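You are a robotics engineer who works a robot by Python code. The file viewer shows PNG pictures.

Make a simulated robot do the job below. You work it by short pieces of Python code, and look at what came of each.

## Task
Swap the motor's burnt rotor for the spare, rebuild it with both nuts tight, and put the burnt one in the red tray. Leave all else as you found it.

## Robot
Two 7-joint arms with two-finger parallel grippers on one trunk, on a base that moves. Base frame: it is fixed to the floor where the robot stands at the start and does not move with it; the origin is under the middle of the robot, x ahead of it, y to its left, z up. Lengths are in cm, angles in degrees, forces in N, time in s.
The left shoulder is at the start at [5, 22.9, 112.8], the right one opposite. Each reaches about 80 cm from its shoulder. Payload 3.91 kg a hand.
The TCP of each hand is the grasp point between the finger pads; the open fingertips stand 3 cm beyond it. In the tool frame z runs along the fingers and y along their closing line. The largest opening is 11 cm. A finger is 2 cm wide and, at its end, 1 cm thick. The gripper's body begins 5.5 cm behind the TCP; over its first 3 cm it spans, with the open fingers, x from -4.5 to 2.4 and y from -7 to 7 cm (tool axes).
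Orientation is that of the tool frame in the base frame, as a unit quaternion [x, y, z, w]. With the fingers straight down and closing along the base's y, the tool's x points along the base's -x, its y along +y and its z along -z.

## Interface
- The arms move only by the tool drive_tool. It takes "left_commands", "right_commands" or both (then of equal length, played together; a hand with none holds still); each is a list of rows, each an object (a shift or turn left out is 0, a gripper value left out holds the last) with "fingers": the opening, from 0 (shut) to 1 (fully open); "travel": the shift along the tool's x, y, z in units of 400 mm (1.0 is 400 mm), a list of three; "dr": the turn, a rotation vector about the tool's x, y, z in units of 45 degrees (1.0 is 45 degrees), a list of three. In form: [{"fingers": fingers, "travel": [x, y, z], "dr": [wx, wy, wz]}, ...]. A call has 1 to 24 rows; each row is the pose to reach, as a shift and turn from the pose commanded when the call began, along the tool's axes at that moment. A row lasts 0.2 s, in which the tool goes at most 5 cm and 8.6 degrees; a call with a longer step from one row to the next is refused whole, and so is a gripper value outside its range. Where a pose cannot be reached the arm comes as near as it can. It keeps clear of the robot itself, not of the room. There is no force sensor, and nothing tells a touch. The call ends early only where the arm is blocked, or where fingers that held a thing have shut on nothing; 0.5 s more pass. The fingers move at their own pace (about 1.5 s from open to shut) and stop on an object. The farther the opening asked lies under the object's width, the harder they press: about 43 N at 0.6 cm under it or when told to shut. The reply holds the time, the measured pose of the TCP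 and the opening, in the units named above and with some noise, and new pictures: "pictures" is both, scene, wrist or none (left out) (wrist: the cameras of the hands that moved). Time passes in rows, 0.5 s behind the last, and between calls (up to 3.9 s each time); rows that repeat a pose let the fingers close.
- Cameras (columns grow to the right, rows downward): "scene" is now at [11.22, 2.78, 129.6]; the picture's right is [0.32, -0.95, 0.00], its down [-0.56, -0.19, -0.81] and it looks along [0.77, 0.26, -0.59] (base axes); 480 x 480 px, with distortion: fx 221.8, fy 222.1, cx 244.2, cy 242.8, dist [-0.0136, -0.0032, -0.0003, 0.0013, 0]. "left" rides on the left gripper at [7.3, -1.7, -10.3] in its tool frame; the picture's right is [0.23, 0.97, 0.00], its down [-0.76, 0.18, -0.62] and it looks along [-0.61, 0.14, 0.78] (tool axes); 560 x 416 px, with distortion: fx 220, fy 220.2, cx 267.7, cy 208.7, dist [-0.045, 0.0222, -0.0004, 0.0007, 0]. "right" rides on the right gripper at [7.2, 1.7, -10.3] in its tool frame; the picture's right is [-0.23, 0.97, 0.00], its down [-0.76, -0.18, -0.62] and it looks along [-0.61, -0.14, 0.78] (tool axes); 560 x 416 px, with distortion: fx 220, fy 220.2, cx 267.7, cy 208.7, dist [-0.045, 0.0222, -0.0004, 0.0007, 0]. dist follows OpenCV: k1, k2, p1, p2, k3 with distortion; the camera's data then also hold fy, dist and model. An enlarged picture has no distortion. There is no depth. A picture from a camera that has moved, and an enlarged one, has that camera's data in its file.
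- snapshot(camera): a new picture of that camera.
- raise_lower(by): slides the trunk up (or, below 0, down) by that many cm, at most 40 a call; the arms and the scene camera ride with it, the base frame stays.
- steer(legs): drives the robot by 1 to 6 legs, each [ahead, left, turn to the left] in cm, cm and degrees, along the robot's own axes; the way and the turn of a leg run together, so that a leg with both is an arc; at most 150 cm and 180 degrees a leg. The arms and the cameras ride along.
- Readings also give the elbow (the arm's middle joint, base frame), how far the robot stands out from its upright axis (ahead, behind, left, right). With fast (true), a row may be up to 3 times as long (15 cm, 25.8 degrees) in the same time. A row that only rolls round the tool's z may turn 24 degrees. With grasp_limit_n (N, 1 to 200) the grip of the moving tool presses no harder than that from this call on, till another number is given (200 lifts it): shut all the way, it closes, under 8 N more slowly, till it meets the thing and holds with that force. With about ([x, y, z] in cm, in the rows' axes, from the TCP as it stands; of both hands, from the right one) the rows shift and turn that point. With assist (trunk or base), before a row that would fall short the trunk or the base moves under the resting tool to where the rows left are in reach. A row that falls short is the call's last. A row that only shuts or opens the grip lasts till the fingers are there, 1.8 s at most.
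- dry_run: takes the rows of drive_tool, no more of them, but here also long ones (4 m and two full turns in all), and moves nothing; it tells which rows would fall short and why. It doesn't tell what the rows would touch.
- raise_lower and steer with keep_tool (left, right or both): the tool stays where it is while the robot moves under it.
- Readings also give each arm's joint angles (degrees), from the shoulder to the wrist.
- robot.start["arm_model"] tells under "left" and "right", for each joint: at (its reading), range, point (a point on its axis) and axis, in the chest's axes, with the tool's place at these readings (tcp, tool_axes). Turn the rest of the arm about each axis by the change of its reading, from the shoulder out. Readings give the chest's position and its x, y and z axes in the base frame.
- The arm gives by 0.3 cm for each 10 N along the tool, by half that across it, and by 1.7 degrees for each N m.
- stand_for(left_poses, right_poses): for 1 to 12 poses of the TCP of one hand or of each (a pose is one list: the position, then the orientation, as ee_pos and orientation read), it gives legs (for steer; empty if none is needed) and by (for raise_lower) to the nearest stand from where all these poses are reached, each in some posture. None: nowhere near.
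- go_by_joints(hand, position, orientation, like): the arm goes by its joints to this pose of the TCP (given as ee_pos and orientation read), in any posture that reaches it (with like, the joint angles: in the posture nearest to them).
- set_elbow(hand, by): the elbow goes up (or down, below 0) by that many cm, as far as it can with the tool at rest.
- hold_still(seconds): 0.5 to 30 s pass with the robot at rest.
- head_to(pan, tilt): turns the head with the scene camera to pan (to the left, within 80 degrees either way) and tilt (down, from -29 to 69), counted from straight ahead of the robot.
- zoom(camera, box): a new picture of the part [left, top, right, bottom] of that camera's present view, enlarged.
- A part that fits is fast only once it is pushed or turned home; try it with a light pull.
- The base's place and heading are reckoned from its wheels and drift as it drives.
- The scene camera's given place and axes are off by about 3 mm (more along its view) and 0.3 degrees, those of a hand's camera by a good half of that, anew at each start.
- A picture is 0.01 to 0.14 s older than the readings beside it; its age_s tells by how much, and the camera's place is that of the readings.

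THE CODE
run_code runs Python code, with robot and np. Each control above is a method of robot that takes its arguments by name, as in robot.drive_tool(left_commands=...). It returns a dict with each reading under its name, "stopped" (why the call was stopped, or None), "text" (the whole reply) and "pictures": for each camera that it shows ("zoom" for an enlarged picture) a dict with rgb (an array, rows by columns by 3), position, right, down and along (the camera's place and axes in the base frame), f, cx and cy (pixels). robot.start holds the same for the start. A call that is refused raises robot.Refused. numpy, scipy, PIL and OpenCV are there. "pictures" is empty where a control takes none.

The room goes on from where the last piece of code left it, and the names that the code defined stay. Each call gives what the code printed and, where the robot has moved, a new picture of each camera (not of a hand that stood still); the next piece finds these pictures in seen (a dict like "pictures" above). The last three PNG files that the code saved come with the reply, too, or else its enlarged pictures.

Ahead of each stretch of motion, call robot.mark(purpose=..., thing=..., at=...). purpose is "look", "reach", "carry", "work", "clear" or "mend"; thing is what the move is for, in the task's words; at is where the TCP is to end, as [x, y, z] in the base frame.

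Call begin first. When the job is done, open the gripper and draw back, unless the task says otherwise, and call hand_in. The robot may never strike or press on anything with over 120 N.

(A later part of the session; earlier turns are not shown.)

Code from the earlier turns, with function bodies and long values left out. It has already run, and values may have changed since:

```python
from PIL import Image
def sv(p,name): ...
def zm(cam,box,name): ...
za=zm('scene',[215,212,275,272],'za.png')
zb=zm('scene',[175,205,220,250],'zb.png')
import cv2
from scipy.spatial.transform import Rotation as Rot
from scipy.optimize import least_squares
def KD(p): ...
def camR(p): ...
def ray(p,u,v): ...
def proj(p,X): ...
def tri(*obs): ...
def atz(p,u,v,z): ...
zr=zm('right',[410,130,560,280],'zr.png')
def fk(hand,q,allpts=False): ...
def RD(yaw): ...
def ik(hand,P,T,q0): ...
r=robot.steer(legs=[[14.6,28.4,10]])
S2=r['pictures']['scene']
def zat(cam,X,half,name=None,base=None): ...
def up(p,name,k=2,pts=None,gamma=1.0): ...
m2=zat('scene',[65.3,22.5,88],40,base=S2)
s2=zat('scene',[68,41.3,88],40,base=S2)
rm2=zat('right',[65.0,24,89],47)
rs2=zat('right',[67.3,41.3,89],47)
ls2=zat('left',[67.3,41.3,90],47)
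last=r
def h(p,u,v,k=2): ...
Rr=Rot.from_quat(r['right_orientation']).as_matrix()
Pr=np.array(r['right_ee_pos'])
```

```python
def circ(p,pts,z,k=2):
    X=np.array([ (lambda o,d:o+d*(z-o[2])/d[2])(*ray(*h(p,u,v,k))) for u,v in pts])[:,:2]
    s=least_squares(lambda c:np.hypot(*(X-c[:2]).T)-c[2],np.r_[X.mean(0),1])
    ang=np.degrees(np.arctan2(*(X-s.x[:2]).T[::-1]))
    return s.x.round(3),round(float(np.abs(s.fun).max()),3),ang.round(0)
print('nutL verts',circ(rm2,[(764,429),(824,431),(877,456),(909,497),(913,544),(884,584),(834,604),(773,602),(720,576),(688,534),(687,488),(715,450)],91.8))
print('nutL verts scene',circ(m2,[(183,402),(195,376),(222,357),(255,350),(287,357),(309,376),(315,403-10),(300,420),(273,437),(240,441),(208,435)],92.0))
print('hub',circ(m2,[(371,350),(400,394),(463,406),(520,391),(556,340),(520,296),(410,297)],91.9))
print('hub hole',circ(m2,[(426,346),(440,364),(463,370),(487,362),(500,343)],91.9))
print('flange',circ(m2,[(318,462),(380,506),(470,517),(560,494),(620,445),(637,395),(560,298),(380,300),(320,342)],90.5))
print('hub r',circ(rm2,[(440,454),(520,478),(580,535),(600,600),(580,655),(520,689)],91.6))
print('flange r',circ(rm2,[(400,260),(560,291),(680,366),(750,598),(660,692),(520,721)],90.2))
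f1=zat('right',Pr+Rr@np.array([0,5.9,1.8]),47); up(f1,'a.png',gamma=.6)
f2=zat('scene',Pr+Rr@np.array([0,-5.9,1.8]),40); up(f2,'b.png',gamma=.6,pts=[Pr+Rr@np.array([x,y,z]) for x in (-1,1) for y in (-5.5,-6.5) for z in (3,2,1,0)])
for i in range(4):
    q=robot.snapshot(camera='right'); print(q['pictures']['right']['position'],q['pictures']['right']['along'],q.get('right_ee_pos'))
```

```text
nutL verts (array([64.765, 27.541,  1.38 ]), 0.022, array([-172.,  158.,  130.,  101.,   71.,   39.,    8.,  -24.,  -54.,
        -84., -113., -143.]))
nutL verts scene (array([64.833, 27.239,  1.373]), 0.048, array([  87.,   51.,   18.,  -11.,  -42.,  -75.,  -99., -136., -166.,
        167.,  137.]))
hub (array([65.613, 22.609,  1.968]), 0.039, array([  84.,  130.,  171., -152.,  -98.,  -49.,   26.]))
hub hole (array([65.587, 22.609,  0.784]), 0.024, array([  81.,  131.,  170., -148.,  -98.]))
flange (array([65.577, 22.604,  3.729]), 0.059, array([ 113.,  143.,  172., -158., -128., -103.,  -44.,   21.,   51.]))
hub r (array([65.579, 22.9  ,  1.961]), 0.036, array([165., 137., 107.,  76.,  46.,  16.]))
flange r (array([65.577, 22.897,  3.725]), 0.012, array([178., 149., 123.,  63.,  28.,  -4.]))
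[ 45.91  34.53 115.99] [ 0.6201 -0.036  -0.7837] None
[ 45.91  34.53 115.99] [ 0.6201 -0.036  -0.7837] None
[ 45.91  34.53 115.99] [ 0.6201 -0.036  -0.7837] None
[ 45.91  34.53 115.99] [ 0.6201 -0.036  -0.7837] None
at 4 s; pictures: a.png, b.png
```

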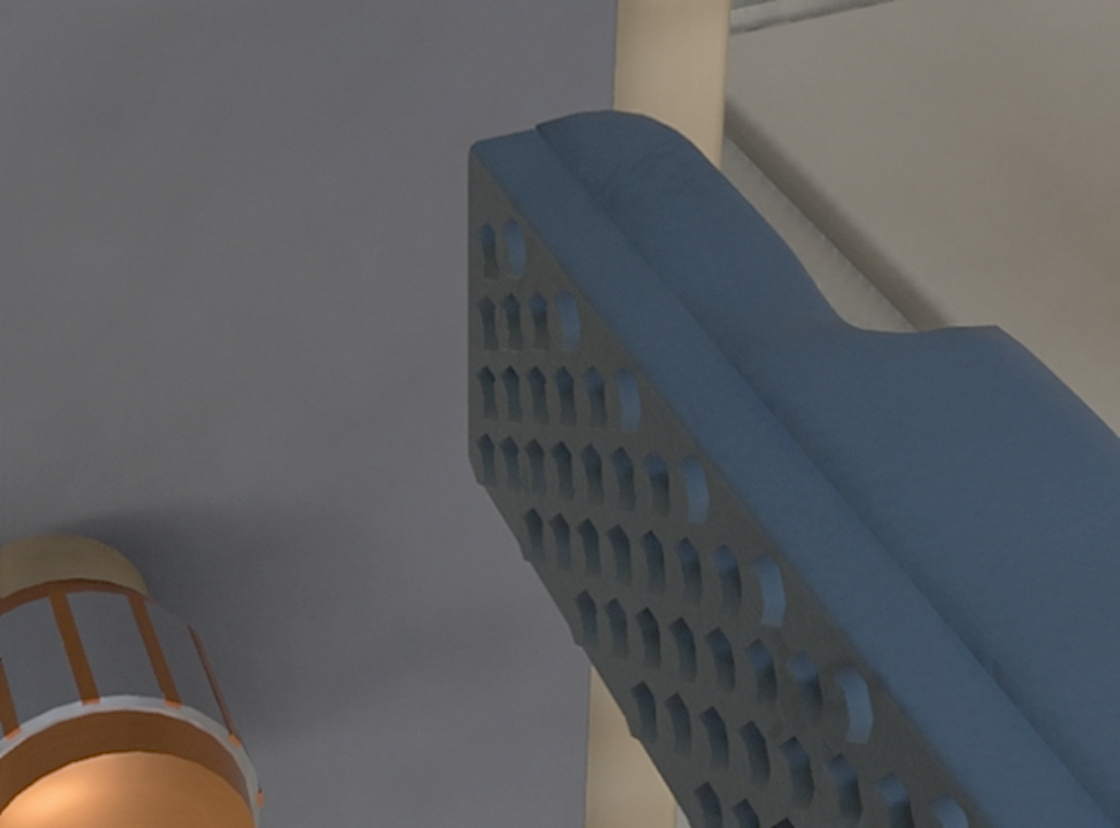

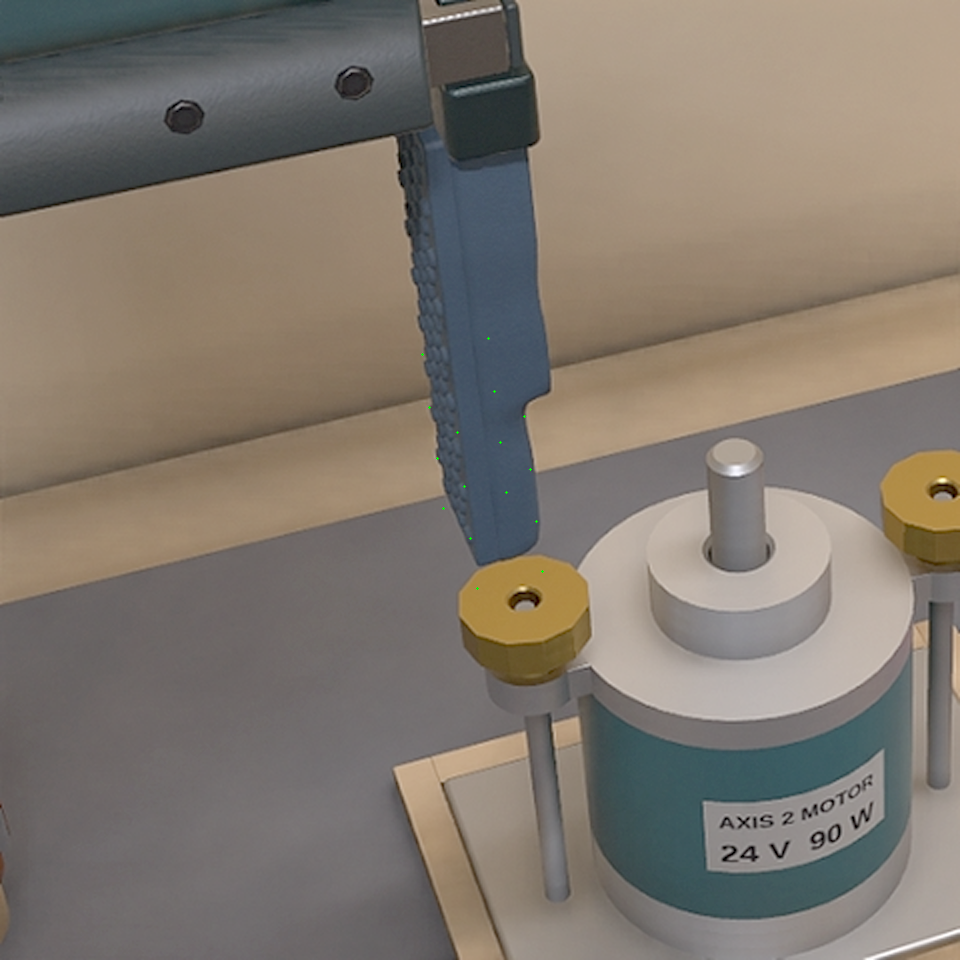

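```python
C=dict(p=np.array(last['right_ee_pos'],float),yaw=9.9,g=11.0)
LOG=[]
def mkrows(poses):
    R0=RD(C['yaw']); rows=[]
    for x,y,z,yaw,g in poses:
        row={'travel':(R0.T@(np.array([x,y,z])-C['p'])/40).tolist(),'dr':[0,0,float(-(yaw-C['yaw'])/45)]}
        if g is not None: row['fingers']=float(np.clip(g/11.0,0,1))
        rows.append(row)
    return rows
def yawof(r):
    R=Rot.from_quat(r['right_orientation']).as_matrix()
    y=np.degrees(np.arctan2(-R[1,0],-R[0,0])); y+=360*round((C['yaw']-y)/360)
    return y,np.degrees(R[:2,2])
def rep(r):
    y,t=yawof(r); m=np.array(r['right_ee_pos'])
    print('t',r['time_s'],'cmd',C['p'].round(2),round(C['yaw'],1),'| d',(m-C['p']).round(2),'dyaw',round(y-C['yaw'],2),'tilt',t.round(2),'open',r['right_opening'],'j7',r['right_joint angles'][6],'chest',r['chest position'],'stop',r['stopped'])
def play(poses,**kw):
    global last
    r=robot.drive_tool(right_commands=mkrows(poses),**kw); last=r
    x,y,z,yaw,g=poses[-1]; C['p']=np.array([x,y,z],float); C['yaw']=yaw
    gs=[q[4] for q in poses if q[4] is not None]
    if gs: C['g']=gs[-1]
    LOG.append((C['p'].copy(),C['yaw'],C['g'],{k:v for k,v in r.items() if k!='pictures'}))
    rep(r)
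    if r['stopped']: print(r['text']); raise RuntimeError('stopped')
    return r
def path(wps,n=None,v=2.5,w=8.3,g=None,gspan=(0,1),rnd=1.5,ease=True):
    # wps: list of (x,y,z,yaw); corners rounded, eased in and out
    P=np.array([np.r_[C['p'],C['yaw']]]+[np.array(q,float) for q in wps])
    d=np.maximum(np.linalg.norm(np.diff(P[:,:3],axis=0),axis=1)/v,np.abs(np.diff(P[:,3]))/w)+1e-9
    s=np.r_[0,np.cumsum(d)]; T=s[-1]
    if n is None: n=int(np.ceil(T))+(2 if ease else 0)
    sp=np.ones(n)
    if ease and n>=4: sp[[0,-1]]=.35; sp[[1,-2]]=.75
    ts=np.cumsum(sp)/sp.sum()*T; out=[]
    for i,t in enumerate(ts):
        hw=min(rnd/v,t,T-t); tt=np.linspace(t-hw,t+hw,9)
        q=[np.interp(tt,s,P[:,k]).mean() for k in range(4)]
        gg=None
        if g is not None:
            f=np.clip(((i+1)/n-gspan[0])/(gspan[1]-gspan[0]),0,1); gg=C['g']+(g-C['g'])*f
        out.append(q+[gg])
    return out
def here(g=None): return [*C['p'],C['yaw'],g]
def dry(poses): print(robot.dry_run(right_commands=mkrows(poses))['text'])
def chest(P):
    A=np.array(last['chest axes']); return A@(np.array(P)-np.array(last['chest position'])),A
def ikb(P,yaw,q0=None):
    p,A=chest(P); return ik('right',p,A@RD(yaw),np.array(q0 if q0 is not None else last['right_joint angles']))
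for P in ([64.8,27.4,94],[66.4,18.1,94],[65.6,22.7,106],[68,41.7,93],[68,41.7,106],[70,5,90]):
    print(P,ikb(P,10))
dry([[60,30,102,-80,None],[64.8,27.4,99,-170,None],[64.8,27.4,94,-276.5,None],[64.8,27.4,94,-306.5,None]])
dry([[64.8,27.4,94,23.5,None],[64.8,27.4,94,53.5,None],[68,41.7,93,10,None],[68,41.7,104,10,None]])
```

```text
[64.8, 27.4, 94] (array([  85.6,   27.2,  -83.1,   84.3,  -94.4,   94.4, -123.3]), 0.0)
[66.4, 18.1, 94] (array([  84.7,   40.5,  -82. ,   88.5,  -94.1,   94.4, -132.5]), 0.0)
[65.6, 22.7, 106] (array([  96.3,   31.6,  -77.1,   82.5,  -86.6,  106.7, -128.1]), 0.0)
[68, 41.7, 93] (array([  87.5,   -3.5,  -86.1,   45.3,  -94.6,   91.1, -131.4]), 0.0)
[68, 41.7, 106] (array([ 100.3,   -7. ,  -81.6,   37.2,  -89.3,  102.4, -135. ]), 0.0)
[70, 5, 90] (array([  80.9,   52.6,  -83. ,   80.2,  -95.4,   88.8, -152.7]), 0.0)
right hand would fall short: row 4 (row 4: joint 3, 7 at its end (1 is at the shoulder); short by 0.1 cm and 3.0 degrees; another posture of the arm reaches the last pose; with assist the robot looks for a place from which the rows are in reach)
every row is in reach
at 4 s; pictures: scene
```

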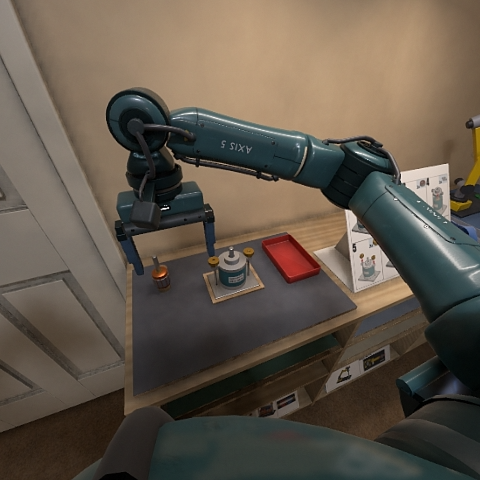

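```python
robot.mark(purpose="reach",thing="left nut",at=[64.8,27.4,94.0])
r=play(path([(60.5,29.9,101.5,-140)],n=21,g=6.0))
r3=r; v3=zat('right',[65.2,25,91.8],47); up(v3,'a.png')
v3b=zat('right',[66,20,91.8],47); up(v3b,'b.png')
r=play(path([(64.8,27.4,98,-276.5)],n=19,g=4.2))
r4=r; v4=zat('right',[64.9,26.5,91.8],47); up(v4,'c.png')
print(r['right_joint angles'])
```

```text
t 9.2 cmd [ 60.5  29.9 101.5] -140.0 | d [-0.12 -0.08  0.08] dyaw -0.01 tilt [-0.18 -0.19] open 5.93 j7 35.0 chest [11.86, 29.66, 112.88] stop None
t 13.5 cmd [64.8 27.4 98. ] -276.5 | d [-0.21  0.    0.09] dyaw -0.15 tilt [-0.33 -0.14] open 4.13 j7 161.8 chest [12.0, 29.66, 112.83] stop None
[102.5, 26.3, -100.7, 83.1, -78.0, 86.5, 161.8]
at 13 s; pictures: scene, right, a.png, b.png, c.png
```

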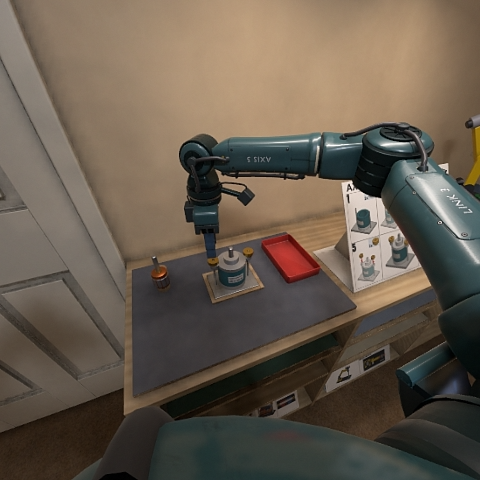

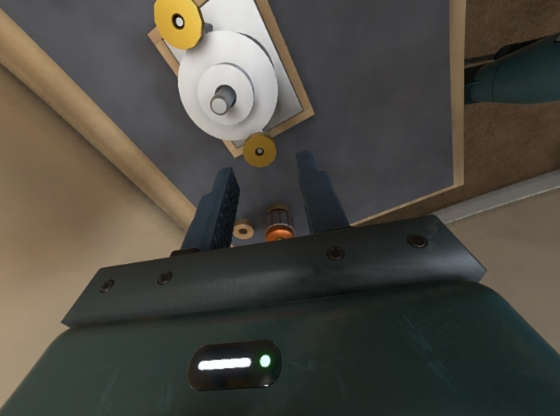

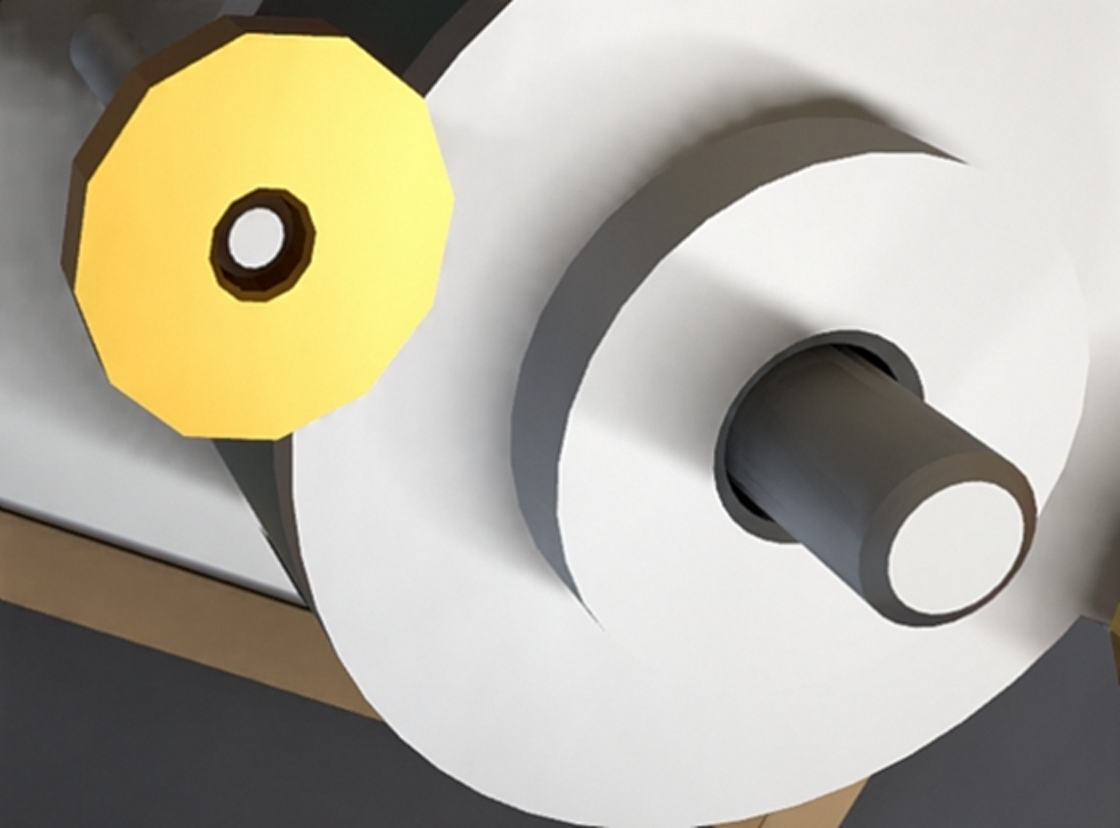

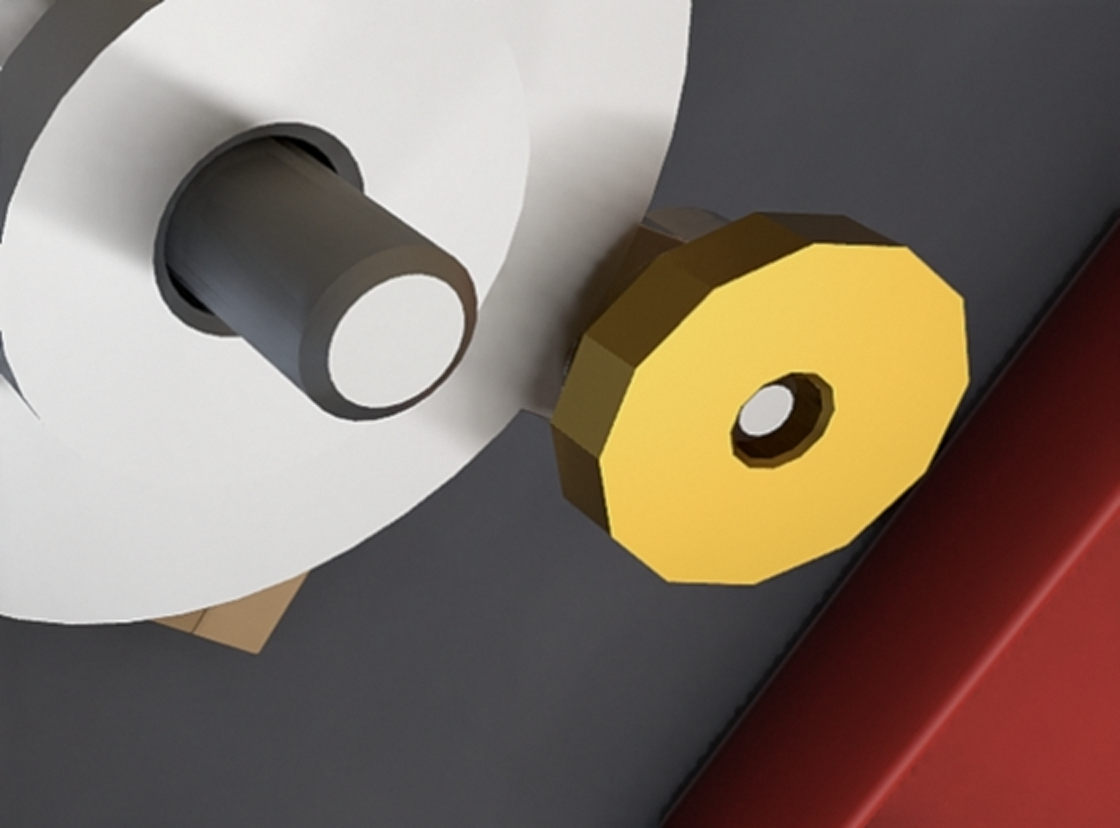

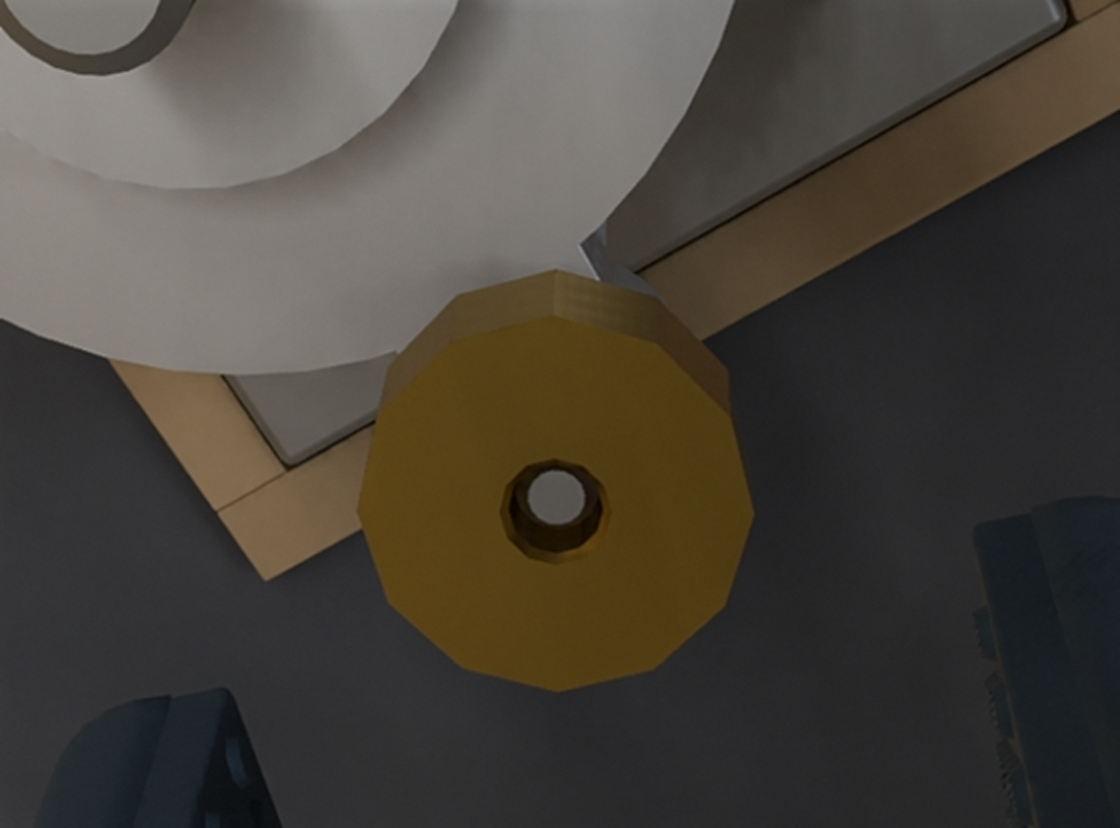

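```python
v4b=zat('right',[65.7,22.7,93],47); up(v4b,'a.png')
v4c=zat('right',[66.4,18.1,91.8],47); up(v4c,'b.png')
m4=zat('scene',[65.3,24,92],40); up(m4,'c.png')
for rr,p in ((robot.start,robot.start['pictures']['right']),(r3,v3),(r4,v4)):
    Rr=Rot.from_quat(rr['right_orientation']).as_matrix(); Pr=np.array(rr['right_ee_pos'])
    print((Rr.T@(np.array(p['position'])-Pr)).round(2),(camR(p)@Rr).round(4).tolist())
```

```text
[  7.27   1.92 -10.45] [[-0.2265, 0.974, -0.0023], [-0.7619, -0.1786, -0.6226], [-0.6068, -0.1393, 0.7825]]
[  7.25   1.53 -10.43] [[-0.2287, 0.9735, 0.0023], [-0.7628, -0.1777, -0.6218], [-0.6049, -0.144, 0.7832]]
[  7.33   1.66 -10.29] [[-0.2267, 0.974, 0.0006], [-0.7603, -0.1766, -0.6251], [-0.6087, -0.1421, 0.7806]]
at 13 s; pictures: a.png, b.png, c.png
```

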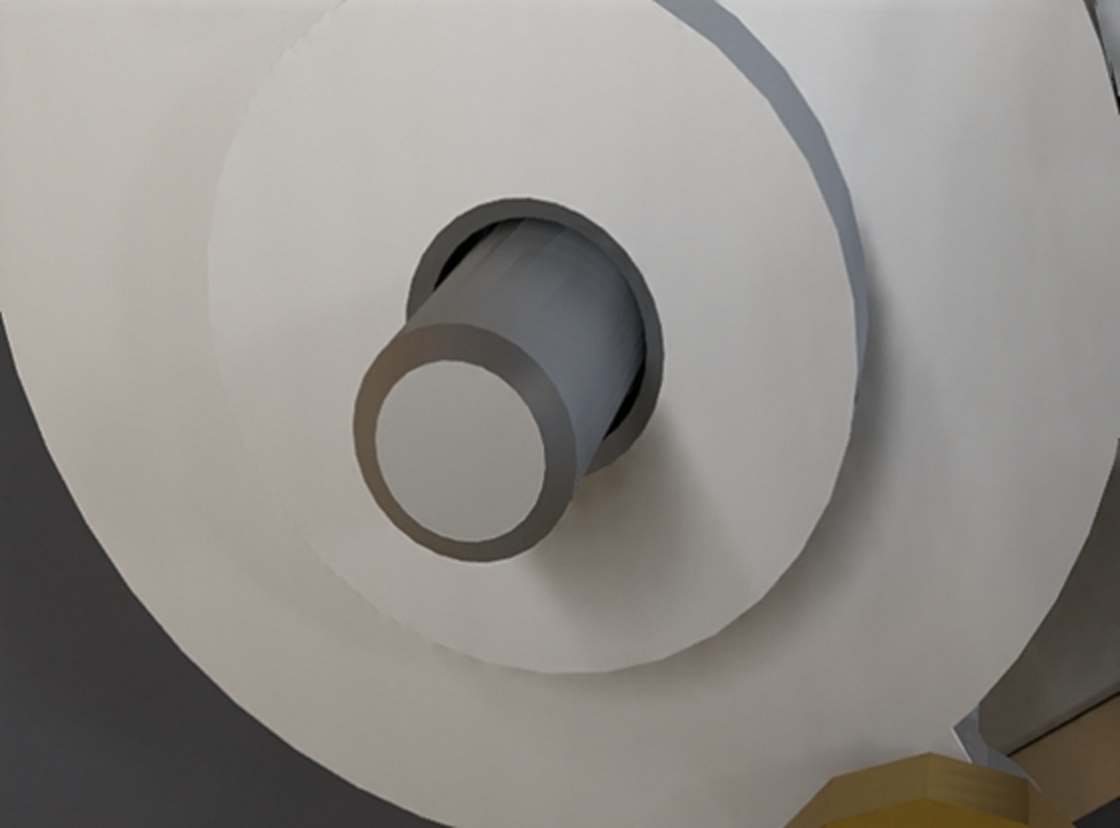

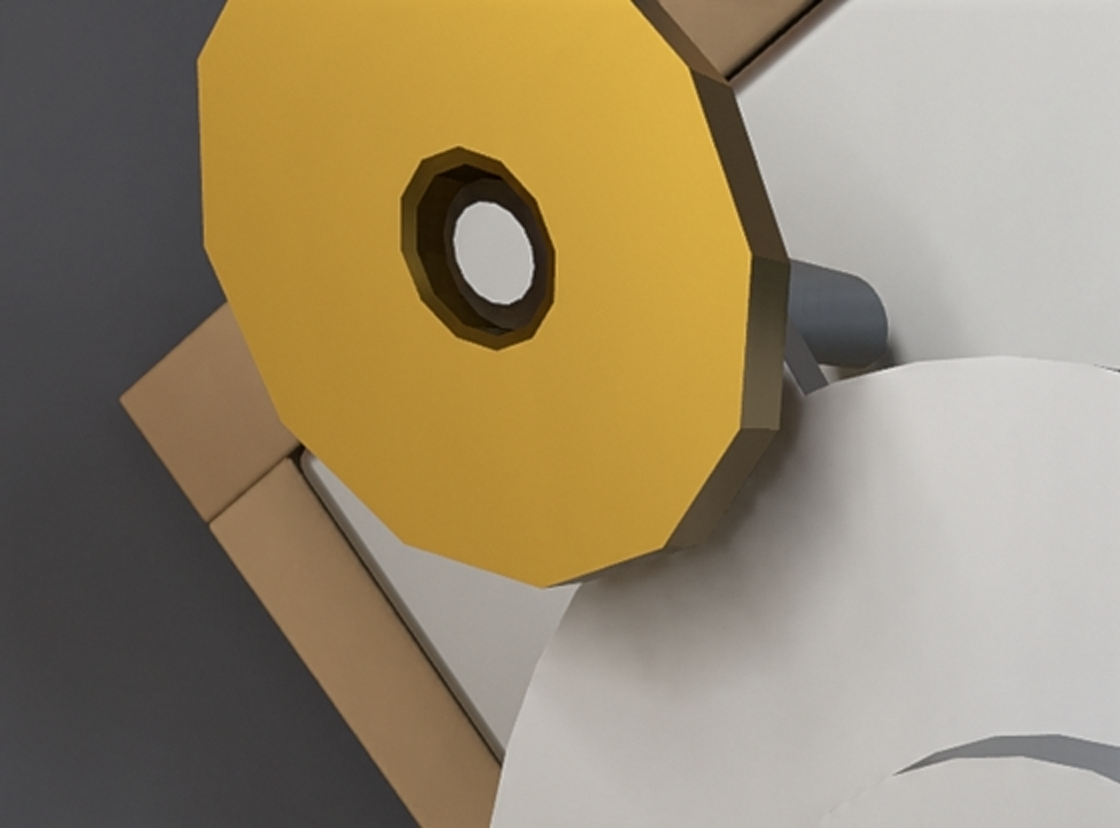

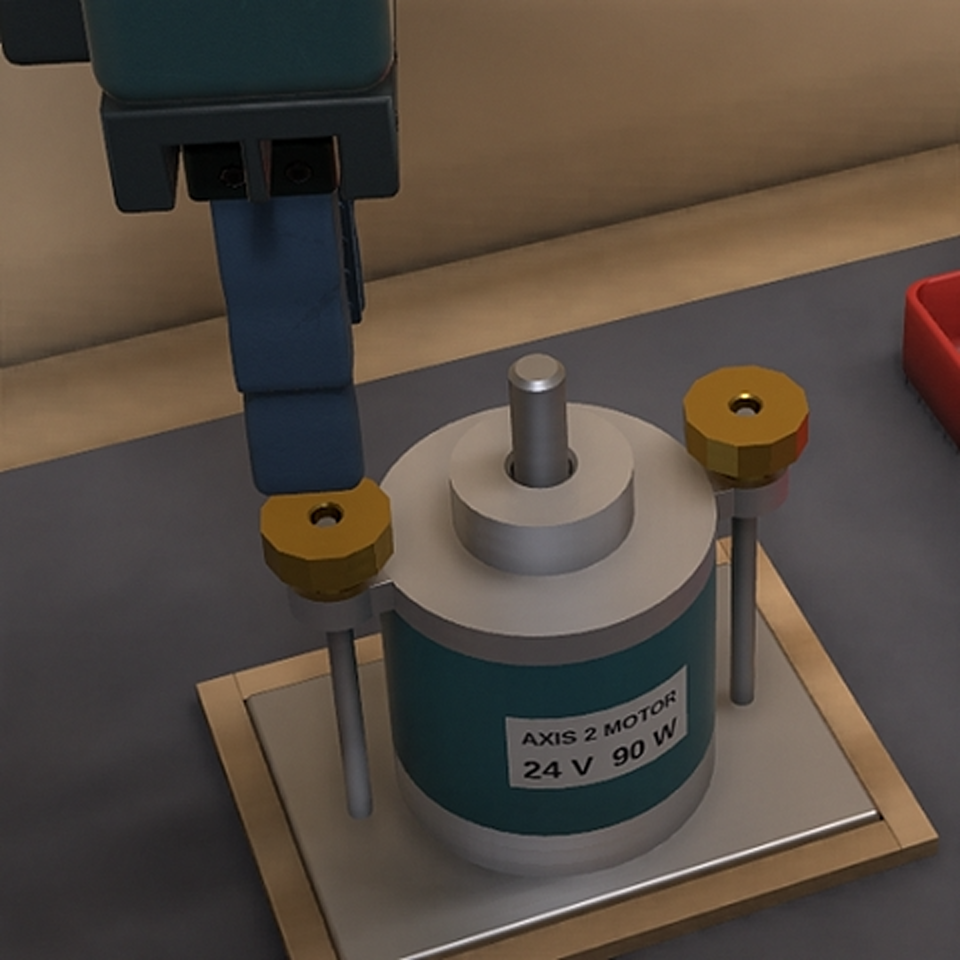

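```python
Rtc=np.array([[-0.2273,0.9738,0.0],[-0.7617,-0.1777,-0.6231],[-0.6068,-0.1417,0.7821]]); U,_,Vt=np.linalg.svd(Rtc); Rtc=U@Vt
ptc=np.array([7.25,1.69,-10.33])
def toolfromcam(p):
    R=camR(p).T@Rtc; return np.array(p['position'])-R@ptc,R
for p in (rm2,v3,v4):
    P,R=toolfromcam(p); print(P.round(2),np.degrees(np.arctan2(-R[1,0],-R[0,0])).round(2),np.degrees(R[:2,2]).round(2))
OB={'nL':[h(rm2,799,517),h(v3,262.5,244),h(v4,555,511)],
    'sh':[h(rm2,379,725),h(v3,956,547),h(v4b,460,451)],
    'nR':[h(v3b,782,420),h(v4c,478.5,249)],
    'sL':[h(rm2,801,507),h(v3,256,238),h(v4,556,497)],
    'sR':[h(v3b,766,410),h(v4c,494,252.5)],
    'fBL':[h(v4,266,580),h(rm2,1121,399)],
    'fBL2':[h(v4,219,512),h(rm2,1095,403)][:1]}
del OB['fBL2']; del OB['fBL']
for k,o in OB.items(): print(k,tri(*o))
def corr(p,e):
    q=dict(p); R=camR(p)
    q['position']=np.array(p['position'])+R.T@e[:3]
    R2=Rot.from_rotvec(np.radians(e[3:6])).as_matrix()@R
    q['right'],q['down'],q['along']=R2; return q
names=list(OB)
def res(x):
    e=x[:6]; out=[]
    for i,k in enumerate(names):
        X=x[6+3*i:9+3*i]
        for p,u,v in OB[k]:
            o,d=ray(corr(p,e),u,v); w=X-o; out+=list((w-d*(w@d))/0.02)
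    return np.r_[out,e[:3]/0.17,e[3:]/0.17]
x0=np.r_[np.zeros(6),np.concatenate([tri(*OB[k])[0] for k in names])]
s=least_squares(res,x0,diff_step=None,x_scale=1.0); print(s.x[:6].round(3),np.abs(s.fun[:-6]).max()*0.02,np.sqrt((s.fun[:-6]**2).mean())*0.02)
for i,k in enumerate(names): print(k,s.x[6+3*i:9+3*i].round(3))
print(m2['position'],m4['position'],m2['along'],m4['along'])
print(atz(*h(m2,667,286),91.8),atz(*h(m4,744.5,405),91.8))
```

```text
[ 53.32  34.1  105.64] 9.89 [-0.15 -0.05]
[ 60.28  29.98 101.67] -140.1 [-0.15 -0.03]
[64.62 27.34 98.07] 83.39 [-0.25 -0.02]
nL (array([65.24, 27.39, 91.13]), [0.05, 0.13, 0.1])
sh (array([66.05, 22.61, 93.7 ]), [0.03, 0.12, 0.1])
nR (array([66.85, 17.84, 91.11]), [0.1, 0.1])
sL (array([65.23, 27.39, 90.92]), [0.05, 0.14, 0.1])
sR (array([66.85, 17.84, 90.87]), [0.1, 0.1])
[ 0.114 -0.033 -0.026 -0.143  0.11  -0.162] 0.020774267991157558 0.0055382961408650426
nL [65.242 27.368 90.939]
sh [66.056 22.551 93.527]
nR [66.851 17.705 90.92 ]
sL [65.239 27.365 90.726]
sR [66.849 17.708 90.672]
[ 23.32  28.42 129.32] [ 23.28  28.29 129.29] [ 0.7704 -0.1663 -0.6156] [ 0.7704 -0.1661 -0.6155]
[66.68 17.89 91.8 ] [66.68 17.92 91.8 ]
at 13 s; pictures: none, as the robot has not moved
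```

```python
FT=[(h(v4,228,687),1,-4.13/2),(h(v4,976,523),1,4.13/2),(h(rm2,313,147),1,-5.51),(h(f1,470,144),1,5.51),(h(rm2,452,407),-1,-5.51),(h(f1,469,468),-1,5.51)]
def toolray(p,u,v,e):
    K,D=KD(p); x,y=cv2.undistortPoints(np.array([[[u,v]]],float),K,D)[0,0]
    d=(Rot.from_rotvec(np.radians(e[3:6])).as_matrix()@Rtc).T@np.array([x,y,1.])
    return ptc+Rtc.T@e[:3],d/np.linalg.norm(d)
for e in (np.zeros(6),s.x[:6]):
    for ob,sx,y in FT:
        o,d=toolray(*ob,e); print((o+d*(3-o[2])/d[2]).round(2),sx,y)
OS={'nL':[h(m2,248,396),h(m4,325.5,515)],'sh':[h(m2,459,248),h(m4,537,367)],'nR':[h(m2,667,286),h(m4,744.5,405)],'sp':[h(s2,413,299)],'pFR':[h(m2,799,694)],'fBL':[h(m2,118,564),h(m4,196,684)],'fBR':[h(m2,676,414)]}
OB['sp']=[h(rs2,649,645)]; OB['fBL']=[h(v4,266,580)]; OB['fBR']=[h(v4c,120,400)]
del OS['pFR']; del OS['fBR']; del OB['fBR']
OB['fFR']=[h(v3b,259,654)]; OS['fFR']=[h(m2,860,718),h(m4,938,837)]
def key(p): return tuple(np.round(p['position'],2))
def BA(sp=0.06,sa=0.08,verbose=True):
    names=list(OB); keys=sorted({key(o[0]) for k in names for o in OB[k]}); n=len(names)
    def res(x):
        e=x[:6]; es=x[6:12]; ft=x[12:15]; out=[]; W=x[15+3*n:].reshape(-1,6)
        for i,k in enumerate(names):
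            X=x[15+3*i:18+3*i]
            for p,u,v in OB[k]:
                o,d=ray(corr(p,e+W[keys.index(key(p))]),u,v); w=X-o; out+=list((w-d*(w@d))/(0.0007*np.linalg.norm(w)))
            for p,u,v in OS.get(k,[]):
                o,d=ray(corr(p,es),u,v); w=X-o; out+=list((w-d*(w@d))/0.04)
        for ob,sx,y in FT:
            o,d=toolray(*ob,e); w=np.array([sx*(1+ft[0]),y+np.sign(y)*ft[1],3+ft[2]])-o; out+=list((w-d*(w@d))/0.03)
        return np.r_[out,e[:3]/0.17,e[3:]/0.17,es[:3]/np.array([.3,.3,.5]),es[3:]/0.3,ft/0.05,(W/np.array([sp]*3+[sa]*3)).ravel()]
    x0=np.r_[np.zeros(15),np.concatenate([tri(*(OB[k]+OS.get(k,[])))[0] for k in names]),np.zeros(6*len(keys))]
    s=least_squares(res,x0); sd=np.sqrt(np.diag(np.linalg.inv(s.jac.T@s.jac)))
    print('e',s.x[:6].round(3),sd[:6].round(2),'\nes',s.x[6:12].round(2),'ft',s.x[12:15].round(2),'cost',round(2*s.cost,1))
    P={k:s.x[15+3*i:18+3*i] for i,k in enumerate(names)}
    for i,k in enumerate(names): print(k,P[k].round(2),sd[15+3*i:18+3*i].round(2))
    print(dict(zip(keys,s.x[15+3*n:].reshape(-1,6).round(2).tolist())))
    return s.x[:6],s.x[6:12],P
E,ES,PT=BA()
print(np.linalg.norm(PT['nL']-PT['nR']))
```

```text
[ 0.96 -2.29  3.  ] 1 -2.065
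[0.98 2.06 3.  ] 1 2.065
[ 0.96 -5.74  3.  ] 1 -5.51
[0.97 5.51 3.  ] 1 5.51
[-1.   -5.75  3.  ] -1 -5.51
[-1.02  5.5   3.  ] -1 5.51
[ 1.03 -2.17  3.  ] 1 -2.065
[1.03 2.17 3.  ] 1 2.065
[ 1.04 -5.62  3.  ] 1 -5.51
[1.01 5.61 3.  ] 1 5.51
[-0.91 -5.63  3.  ] -1 -5.51
[-0.98  5.6   3.  ] -1 5.51
e [ 0.117 -0.027  0.089 -0.083  0.031  0.009] [0.04 0.04 0.08 0.12 0.12 0.1 ] 
es [-0.01  0.26 -0.35  0.13  0.05 -0.02] ft [-0.02  0.07 -0.01] cost 11.3
nL [65.21 27.4  91.12] [0.05 0.04 0.11]
sh [66.02 22.65 93.69] [0.05 0.05 0.1 ]
nR [66.82 17.9  91.14] [0.06 0.08 0.12]
sL [65.2 27.4 90.9] [0.05 0.04 0.11]
sR [66.82 17.9  90.89] [0.06 0.08 0.13]
sp [67.93 41.79 92.82] [0.43 0.15 0.43]
fBL [70.3  30.91 81.6 ] [0.08 0.06 0.18]
fFR [61.71 14.37 81.63] [0.07 0.1  0.18]
{(np.float64(45.91), np.float64(34.53), np.float64(115.99)): [-0.04, 0.01, -0.02, 0.01, 0.04, -0.01], (np.float64(62.15), np.float64(20.34), np.float64(108.41)): [0.01, 0.03, 0.03, -0.0, -0.03, 0.02], (np.float64(66.95), np.float64(33.34), np.float64(111.98)): [0.02, -0.01, 0.01, -0.01, 0.01, -0.01]}
9.637389090143115
at 13 s; pictures: none, as the robot has not moved
```

```python
def cc(p): return corr(p,E)
def cs(p): return corr(p,ES)
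def atz2(p,u,v,z,k=2):
    o,d=ray(*h(p,u,v,k)); return o+d*(z-o[2])/d[2]
def zon(p,u,v,xy,k=2):
    o,d=ray(*h(p,u,v,k)); t=(np.array(xy[:2])-o[:2])@d[:2]/(d[:2]@d[:2]); return o[2]+t*d[2]
top=atz2(cc(v3b),812,243,91.1); print('head bottom z',zon(cc(v3b),762,212,top))
print('nR',circ(cc(v3b),[(812,243),(906,246),(962,297),(970,381),(927,473),(849,545),(754,584),(667,581),(610,534),(599,456),(636,366),(715,288)],91.1))
print('nL',circ(cc(v4),[(555,316),(657,343),(730,415),(754,513),(725,606),(653,670),(557,692),(462,668),(388,604),(357,510),(378,414),(453,341)],91.1))
print('hub',circ(cc(v4b),[(208,260),(240,115),(850,260),(858,370),(800,570),(665,660),(560,673),(765,95)],91.0))
print('shaft top',circ(cc(v4b),[(375,440),(450,360),(546,462),(470,541)],93.68),circ(cc(v4b),[(353,430),(450,323),(577,455),(475,562)],93.53))
robot.mark(purpose="reach",thing="left nut",at=[65.25,27.4,93.25])
r=play(path([(65.40,27.45,93.2,-276.5)],n=6,g=3.7))
v5=zat('right',PT['nL'],47); up(v5,'a.png',gamma=.7)
m5=zat('scene',[65.3,24,92],40); up(m5,'b.png')
print(toolfromcam(v5)[0]-C['p'])
```

```text
head bottom z 90.30059689824859
nR (array([66.805, 17.86 ,  1.422]), 0.012, array([  41.,   10.,  -19.,  -50.,  -81., -110., -140., -171.,  158.,
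        128.,   99.,   69.]))
nL (array([65.22 , 27.385,  1.414]), 0.007, array([-111., -140., -169.,  160.,  130.,  100.,   69.,   40.,   10.,
        -21.,  -51.,  -81.]))
hub (array([66.005, 22.616,  2.02 ]), 0.039, array([ -33.,  -57.,  174.,  156.,  120.,   88.,   68., -158.]))
shaft top (array([66.02 , 22.608,  0.455]), 0.002, array([ -28., -111.,  154.,   69.])) (array([66.022, 22.61 ,  0.604]), 0.0, array([ -27., -110.,  156.,   67.]))
t 15.0 cmd [65.4  27.45 93.2 ] -276.5 | d [-0.06 -0.04  0.  ] dyaw 0.01 tilt [-0.33 -0.14] open 3.81 j7 161.2 chest [12.01, 29.66, 112.8] stop None
[-0.17232054  0.07018634  0.06386515]
at 15 s; pictures: scene, right, a.png, b.png
```

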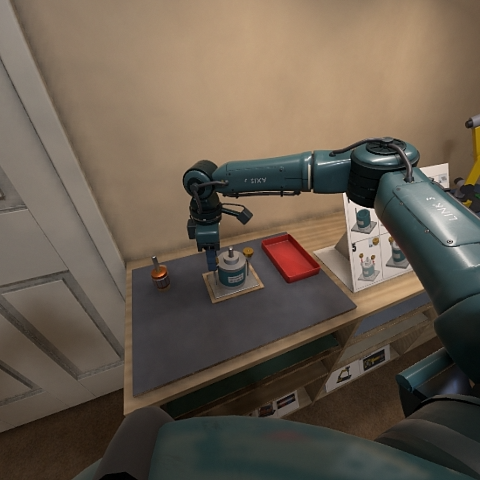

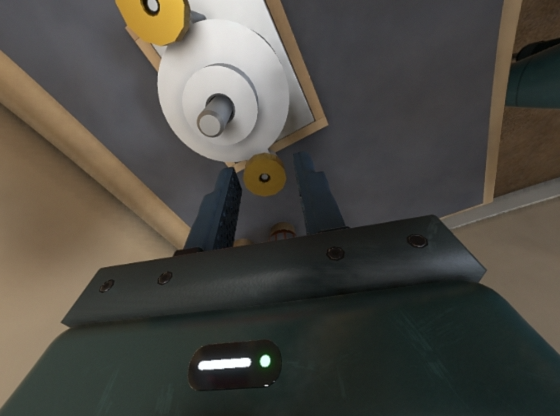

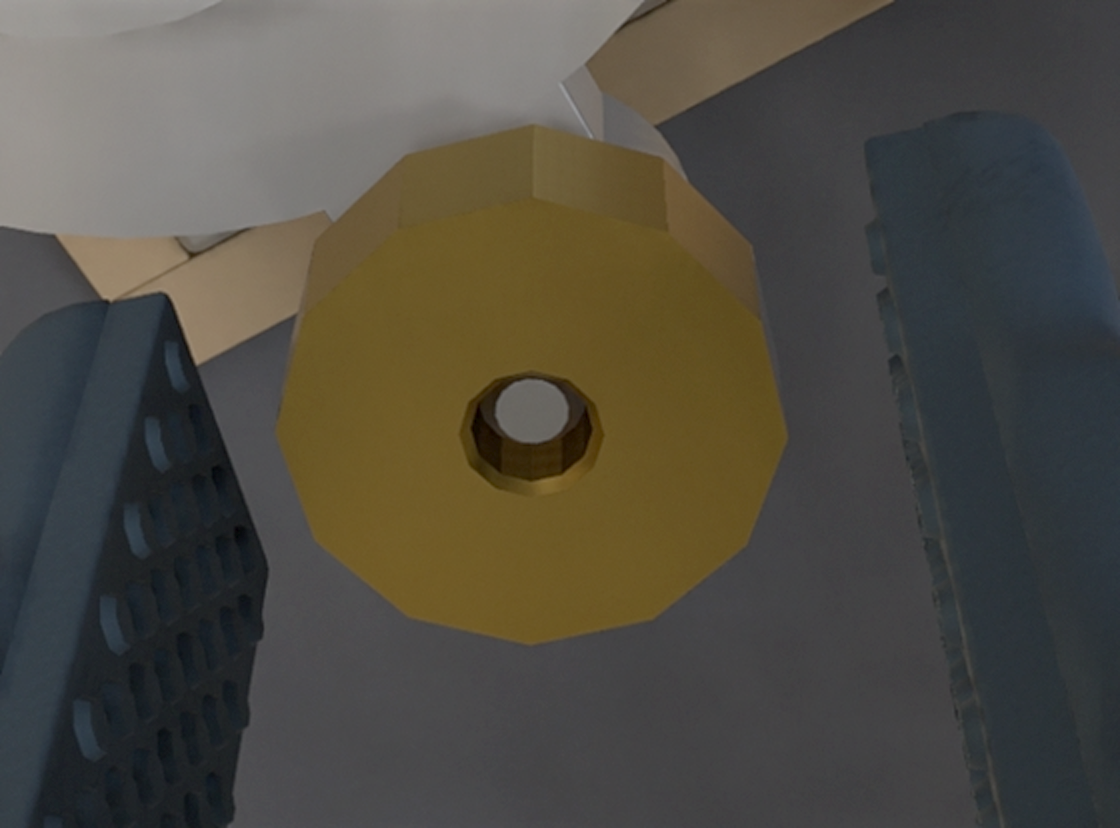

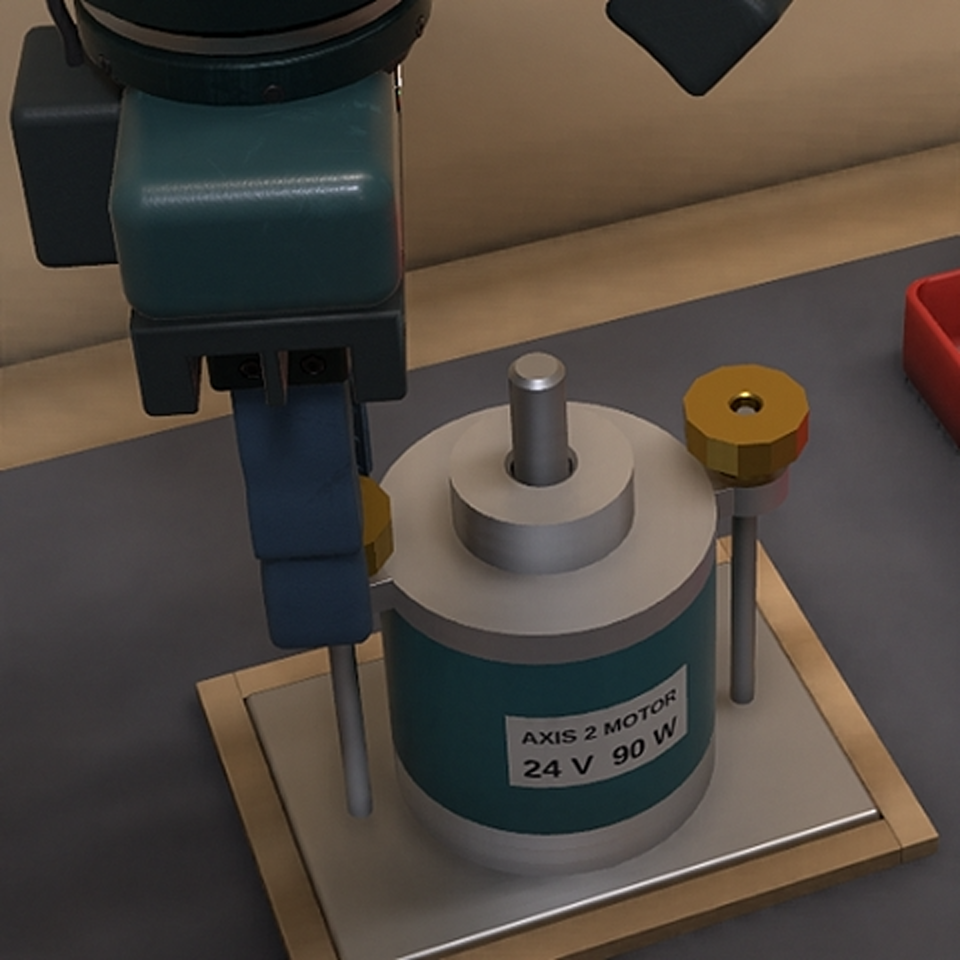

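```python
def tcam(p):
    q=dict(p); q['position']=ptc.copy(); q['right'],q['down'],q['along']=Rtc; return corr(q,E)
def circR(p,pts,R,z0,k=2):
    f=lambda z: circ(p,pts,z,k)[0][2]
    a,b=f(z0-1),f(z0+1); z=z0-1+2*(R-a)/(b-a)
    c=circ(p,pts,z,k); return np.r_[c[0][:2],round(z,3)],c[1],c[2]
V=[(533,196),(668,230),(760,320),(789,436),(749,546),(655,620),(532,645),(409,618),(315,542),(276,430),(304,314),(399,227)]
print(circR(tcam(v5),V,1.414,2)); print(circR(cc(v5),V,1.414,91),circ(cc(v5),V,91.1)[0])
print('stud in tool',zon(tcam(v5),532,410,circR(tcam(v5),V,1.414,2)[0]))
from scipy.ndimage import map_coordinates, gaussian_filter
from scipy.optimize import minimize
def fproj(p,X):
    Xc=(X-np.array(p['position']))@np.array([p['right'],p['down'],p['along']]).T
    return np.c_[p['f']*Xc[:,0]/Xc[:,2]+p['cx'],p['f']*Xc[:,1]/Xc[:,2]+p['cy']]
def poly(c,R,ph,n=12,m=6):
    a=np.radians(ph+360/n*np.arange(n+1)); Vv=np.c_[np.cos(a),np.sin(a)]*R
    t=(np.arange(m)+.5)/m
    Q=np.concatenate([Vv[i]+(Vv[i+1]-Vv[i])*t[:,None] for i in range(n)])
    return np.c_[Q+np.array(c[:2]),np.full(len(Q),c[2])]
def edgeim(p,sig):
    im=np.log(np.asarray(p['rgb']).astype(float)+12); return [gaussian_filter(im[...,i],sig) for i in range(3)]
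def escore(p,ims,Xa,Xb,d):
    a=fproj(p,Xa); b=fproj(p,Xb); nn=b-a; nn/=np.linalg.norm(nn,axis=1)[:,None]
    H,W=ims[0].shape; ok=(a[:,0]>2)&(a[:,0]<W-3)&(a[:,1]>2)&(a[:,1]<H-3)
    s=0
    for im in ims:
        s=s+(map_coordinates(im,(a+nn*d)[:,::-1].T,order=1,mode='nearest')-map_coordinates(im,(a-nn*d)[:,::-1].T,order=1,mode='nearest'))**2
    return (s**.25*ok).mean()
NR=1.414
def fitnut(p,c0):
    best=None
    I=[(edgeim(p,s),s) for s in (7,3,1.0)]
    def f(x,ims,s): return -(escore(p,ims,poly(x[:3],NR,x[3]*40),poly(x[:3],NR+.01,x[3]*40),s)+.5*escore(p,ims,poly(x[:3],.39,x[3]*40,m=2),poly(x[:3],.40,x[3]*40,m=2),s))
    for ph in (0,10,20):
      for dz in (0,):
        x=np.r_[c0[0],c0[1],c0[2]+dz,ph/40]
        for ims,s in I:
            o=minimize(f,x,args=(ims,s),method='Nelder-Mead',options=dict(initial_simplex=np.vstack([x,x+np.eye(4)*s*.025]),xatol=1e-3,fatol=1e-5)); x=o.x
        if best is None or o.fun<best.fun: best=o
    x=best.x; return x[:3].round(3),round(x[3]*40%30,1),round(-best.fun,3)
fn=fitnut(tcam(v5),[0,0,2.1]); print(fn)
print(fitnut(cc(v4),[65.2,27.4,91.1]),fitnut(cc(v3),[65.2,27.4,91.1]),fitnut(cc(v3b),[66.8,17.9,91.1]))
up(tcam(v5),'a.png',pts=np.r_[poly(fn[0],NR,fn[1]),poly(fn[0],.39,fn[1],m=2)])
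```

```text
(array([ 0.124, -0.067,  2.07 ]), 0.01, array([  14.,   43.,   73.,  103.,  134.,  164., -166., -136., -106.,
        -76.,  -45.,  -16.]))
(array([65.27 , 27.392, 91.188]), 0.009, array([-110., -140., -170.,  160.,  130.,  100.,   70.,   40.,   10.,
        -21.,  -51.,  -81.])) [65.288 27.44   1.424]
stud in tool 2.3394285427157904
(array([ 0.115, -0.076,  2.093]), np.float64(14.4), np.float64(0.839))
(array([65.215, 27.361, 91.144]), np.float64(10.0), np.float64(0.91)) (array([65.184, 27.417, 91.161]), np.float64(9.6), np.float64(1.475)) (array([66.804, 17.938, 91.197]), np.float64(10.2), np.float64(1.628))
at 15 s; pictures: a.png
```

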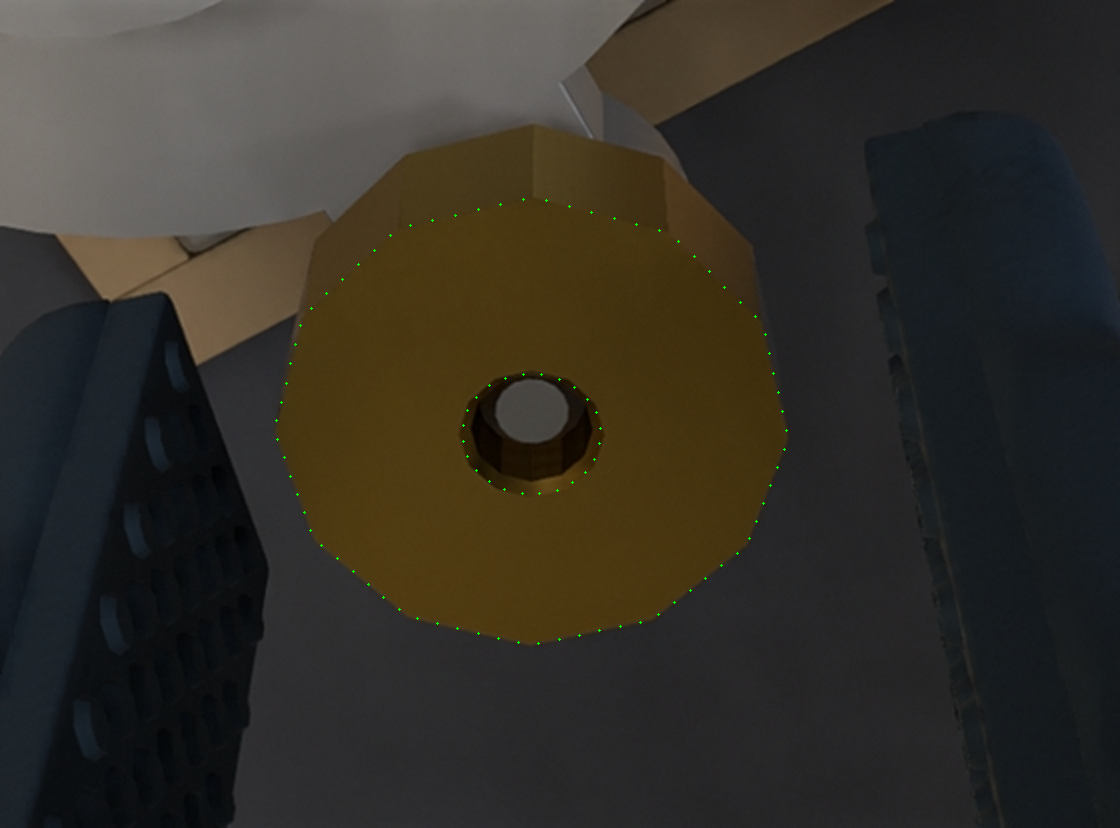

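```python
def roll(to,w=22,dz=0):
    x,y,z=C['p']; n=int(np.ceil(abs(to-C['yaw'])/w))+2
    sp=np.ones(n); sp[[0,-1]]=.35; sp[[1,-2]]=.75; t=np.cumsum(sp)/sp.sum()
    return [[x,y,z+dz*a,C['yaw']+(to-C['yaw'])*a,None] for a in t]
def tz(X,half=47):
    p=robot.snapshot(camera='right')['pictures']['right']; return zat('right',X,half,base=tcam(p))
def nutlook(c0=(0,0,2.1),name='a.png'):
    z=tz([0,0,2.1]); f=fitnut(tcam(z),c0); P,R=toolfromcam(z)
    print('nut in tool',f,'world',(P+R@f[0]).round(2),'tool-cmd',(P-C['p']).round(2),'tilt',np.degrees(R[:2,2]).round(2),'yaw',np.degrees(np.arctan2(-R[1,0],-R[0,0])).round(2))
    up(tcam(z),name,pts=poly(f[0],NR,f[1],m=2),gamma=.7); return z,f
robot.mark(purpose="work",thing="left nut",at=[65.25,27.4,93.25])
play([[65.45,27.34,93.25,-276,3.3],[65.45,27.34,93.25,-276,2.0]])
z6,f6=nutlook()
play(roll(-186,w=15))
z7,f7=nutlook(name='b.png')
m7=zat('scene',[65.3,24,91],40); up(m7,'c.png')
```

```text
t 16.4 cmd [65.45 27.34 93.25] -276 | d [-0.07  0.07 -0.02] dyaw -0.0 tilt [-0.01 -0.16] open 2.62 j7 160.7 chest [12.03, 29.66, 112.79] stop None
nut in tool (array([ 0.01 , -0.018,  2.096]), np.float64(14.3), np.float64(0.857)) world [65.17 27.36 91.12] tool-cmd [-0.29  0.04 -0.03] tilt [-0.2  -0.19] yaw 84.02
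t 18.4 cmd [65.45 27.34 93.25] -186.0 | d [-0.1   0.05  0.01] dyaw 0.16 tilt [ 0.1  -0.23] open 2.62 j7 71.1 chest [11.99, 29.63, 112.8] stop None
nut in tool (array([ 0.017, -0.015,  2.082]), np.float64(14.1), np.float64(1.485)) world [65.2  27.39 91.2 ] tool-cmd [-0.27  0.05  0.03] tilt [ 0.07 -0.23] yaw 174.32
at 18 s; pictures: scene, right, a.png, b.png, c.png
```

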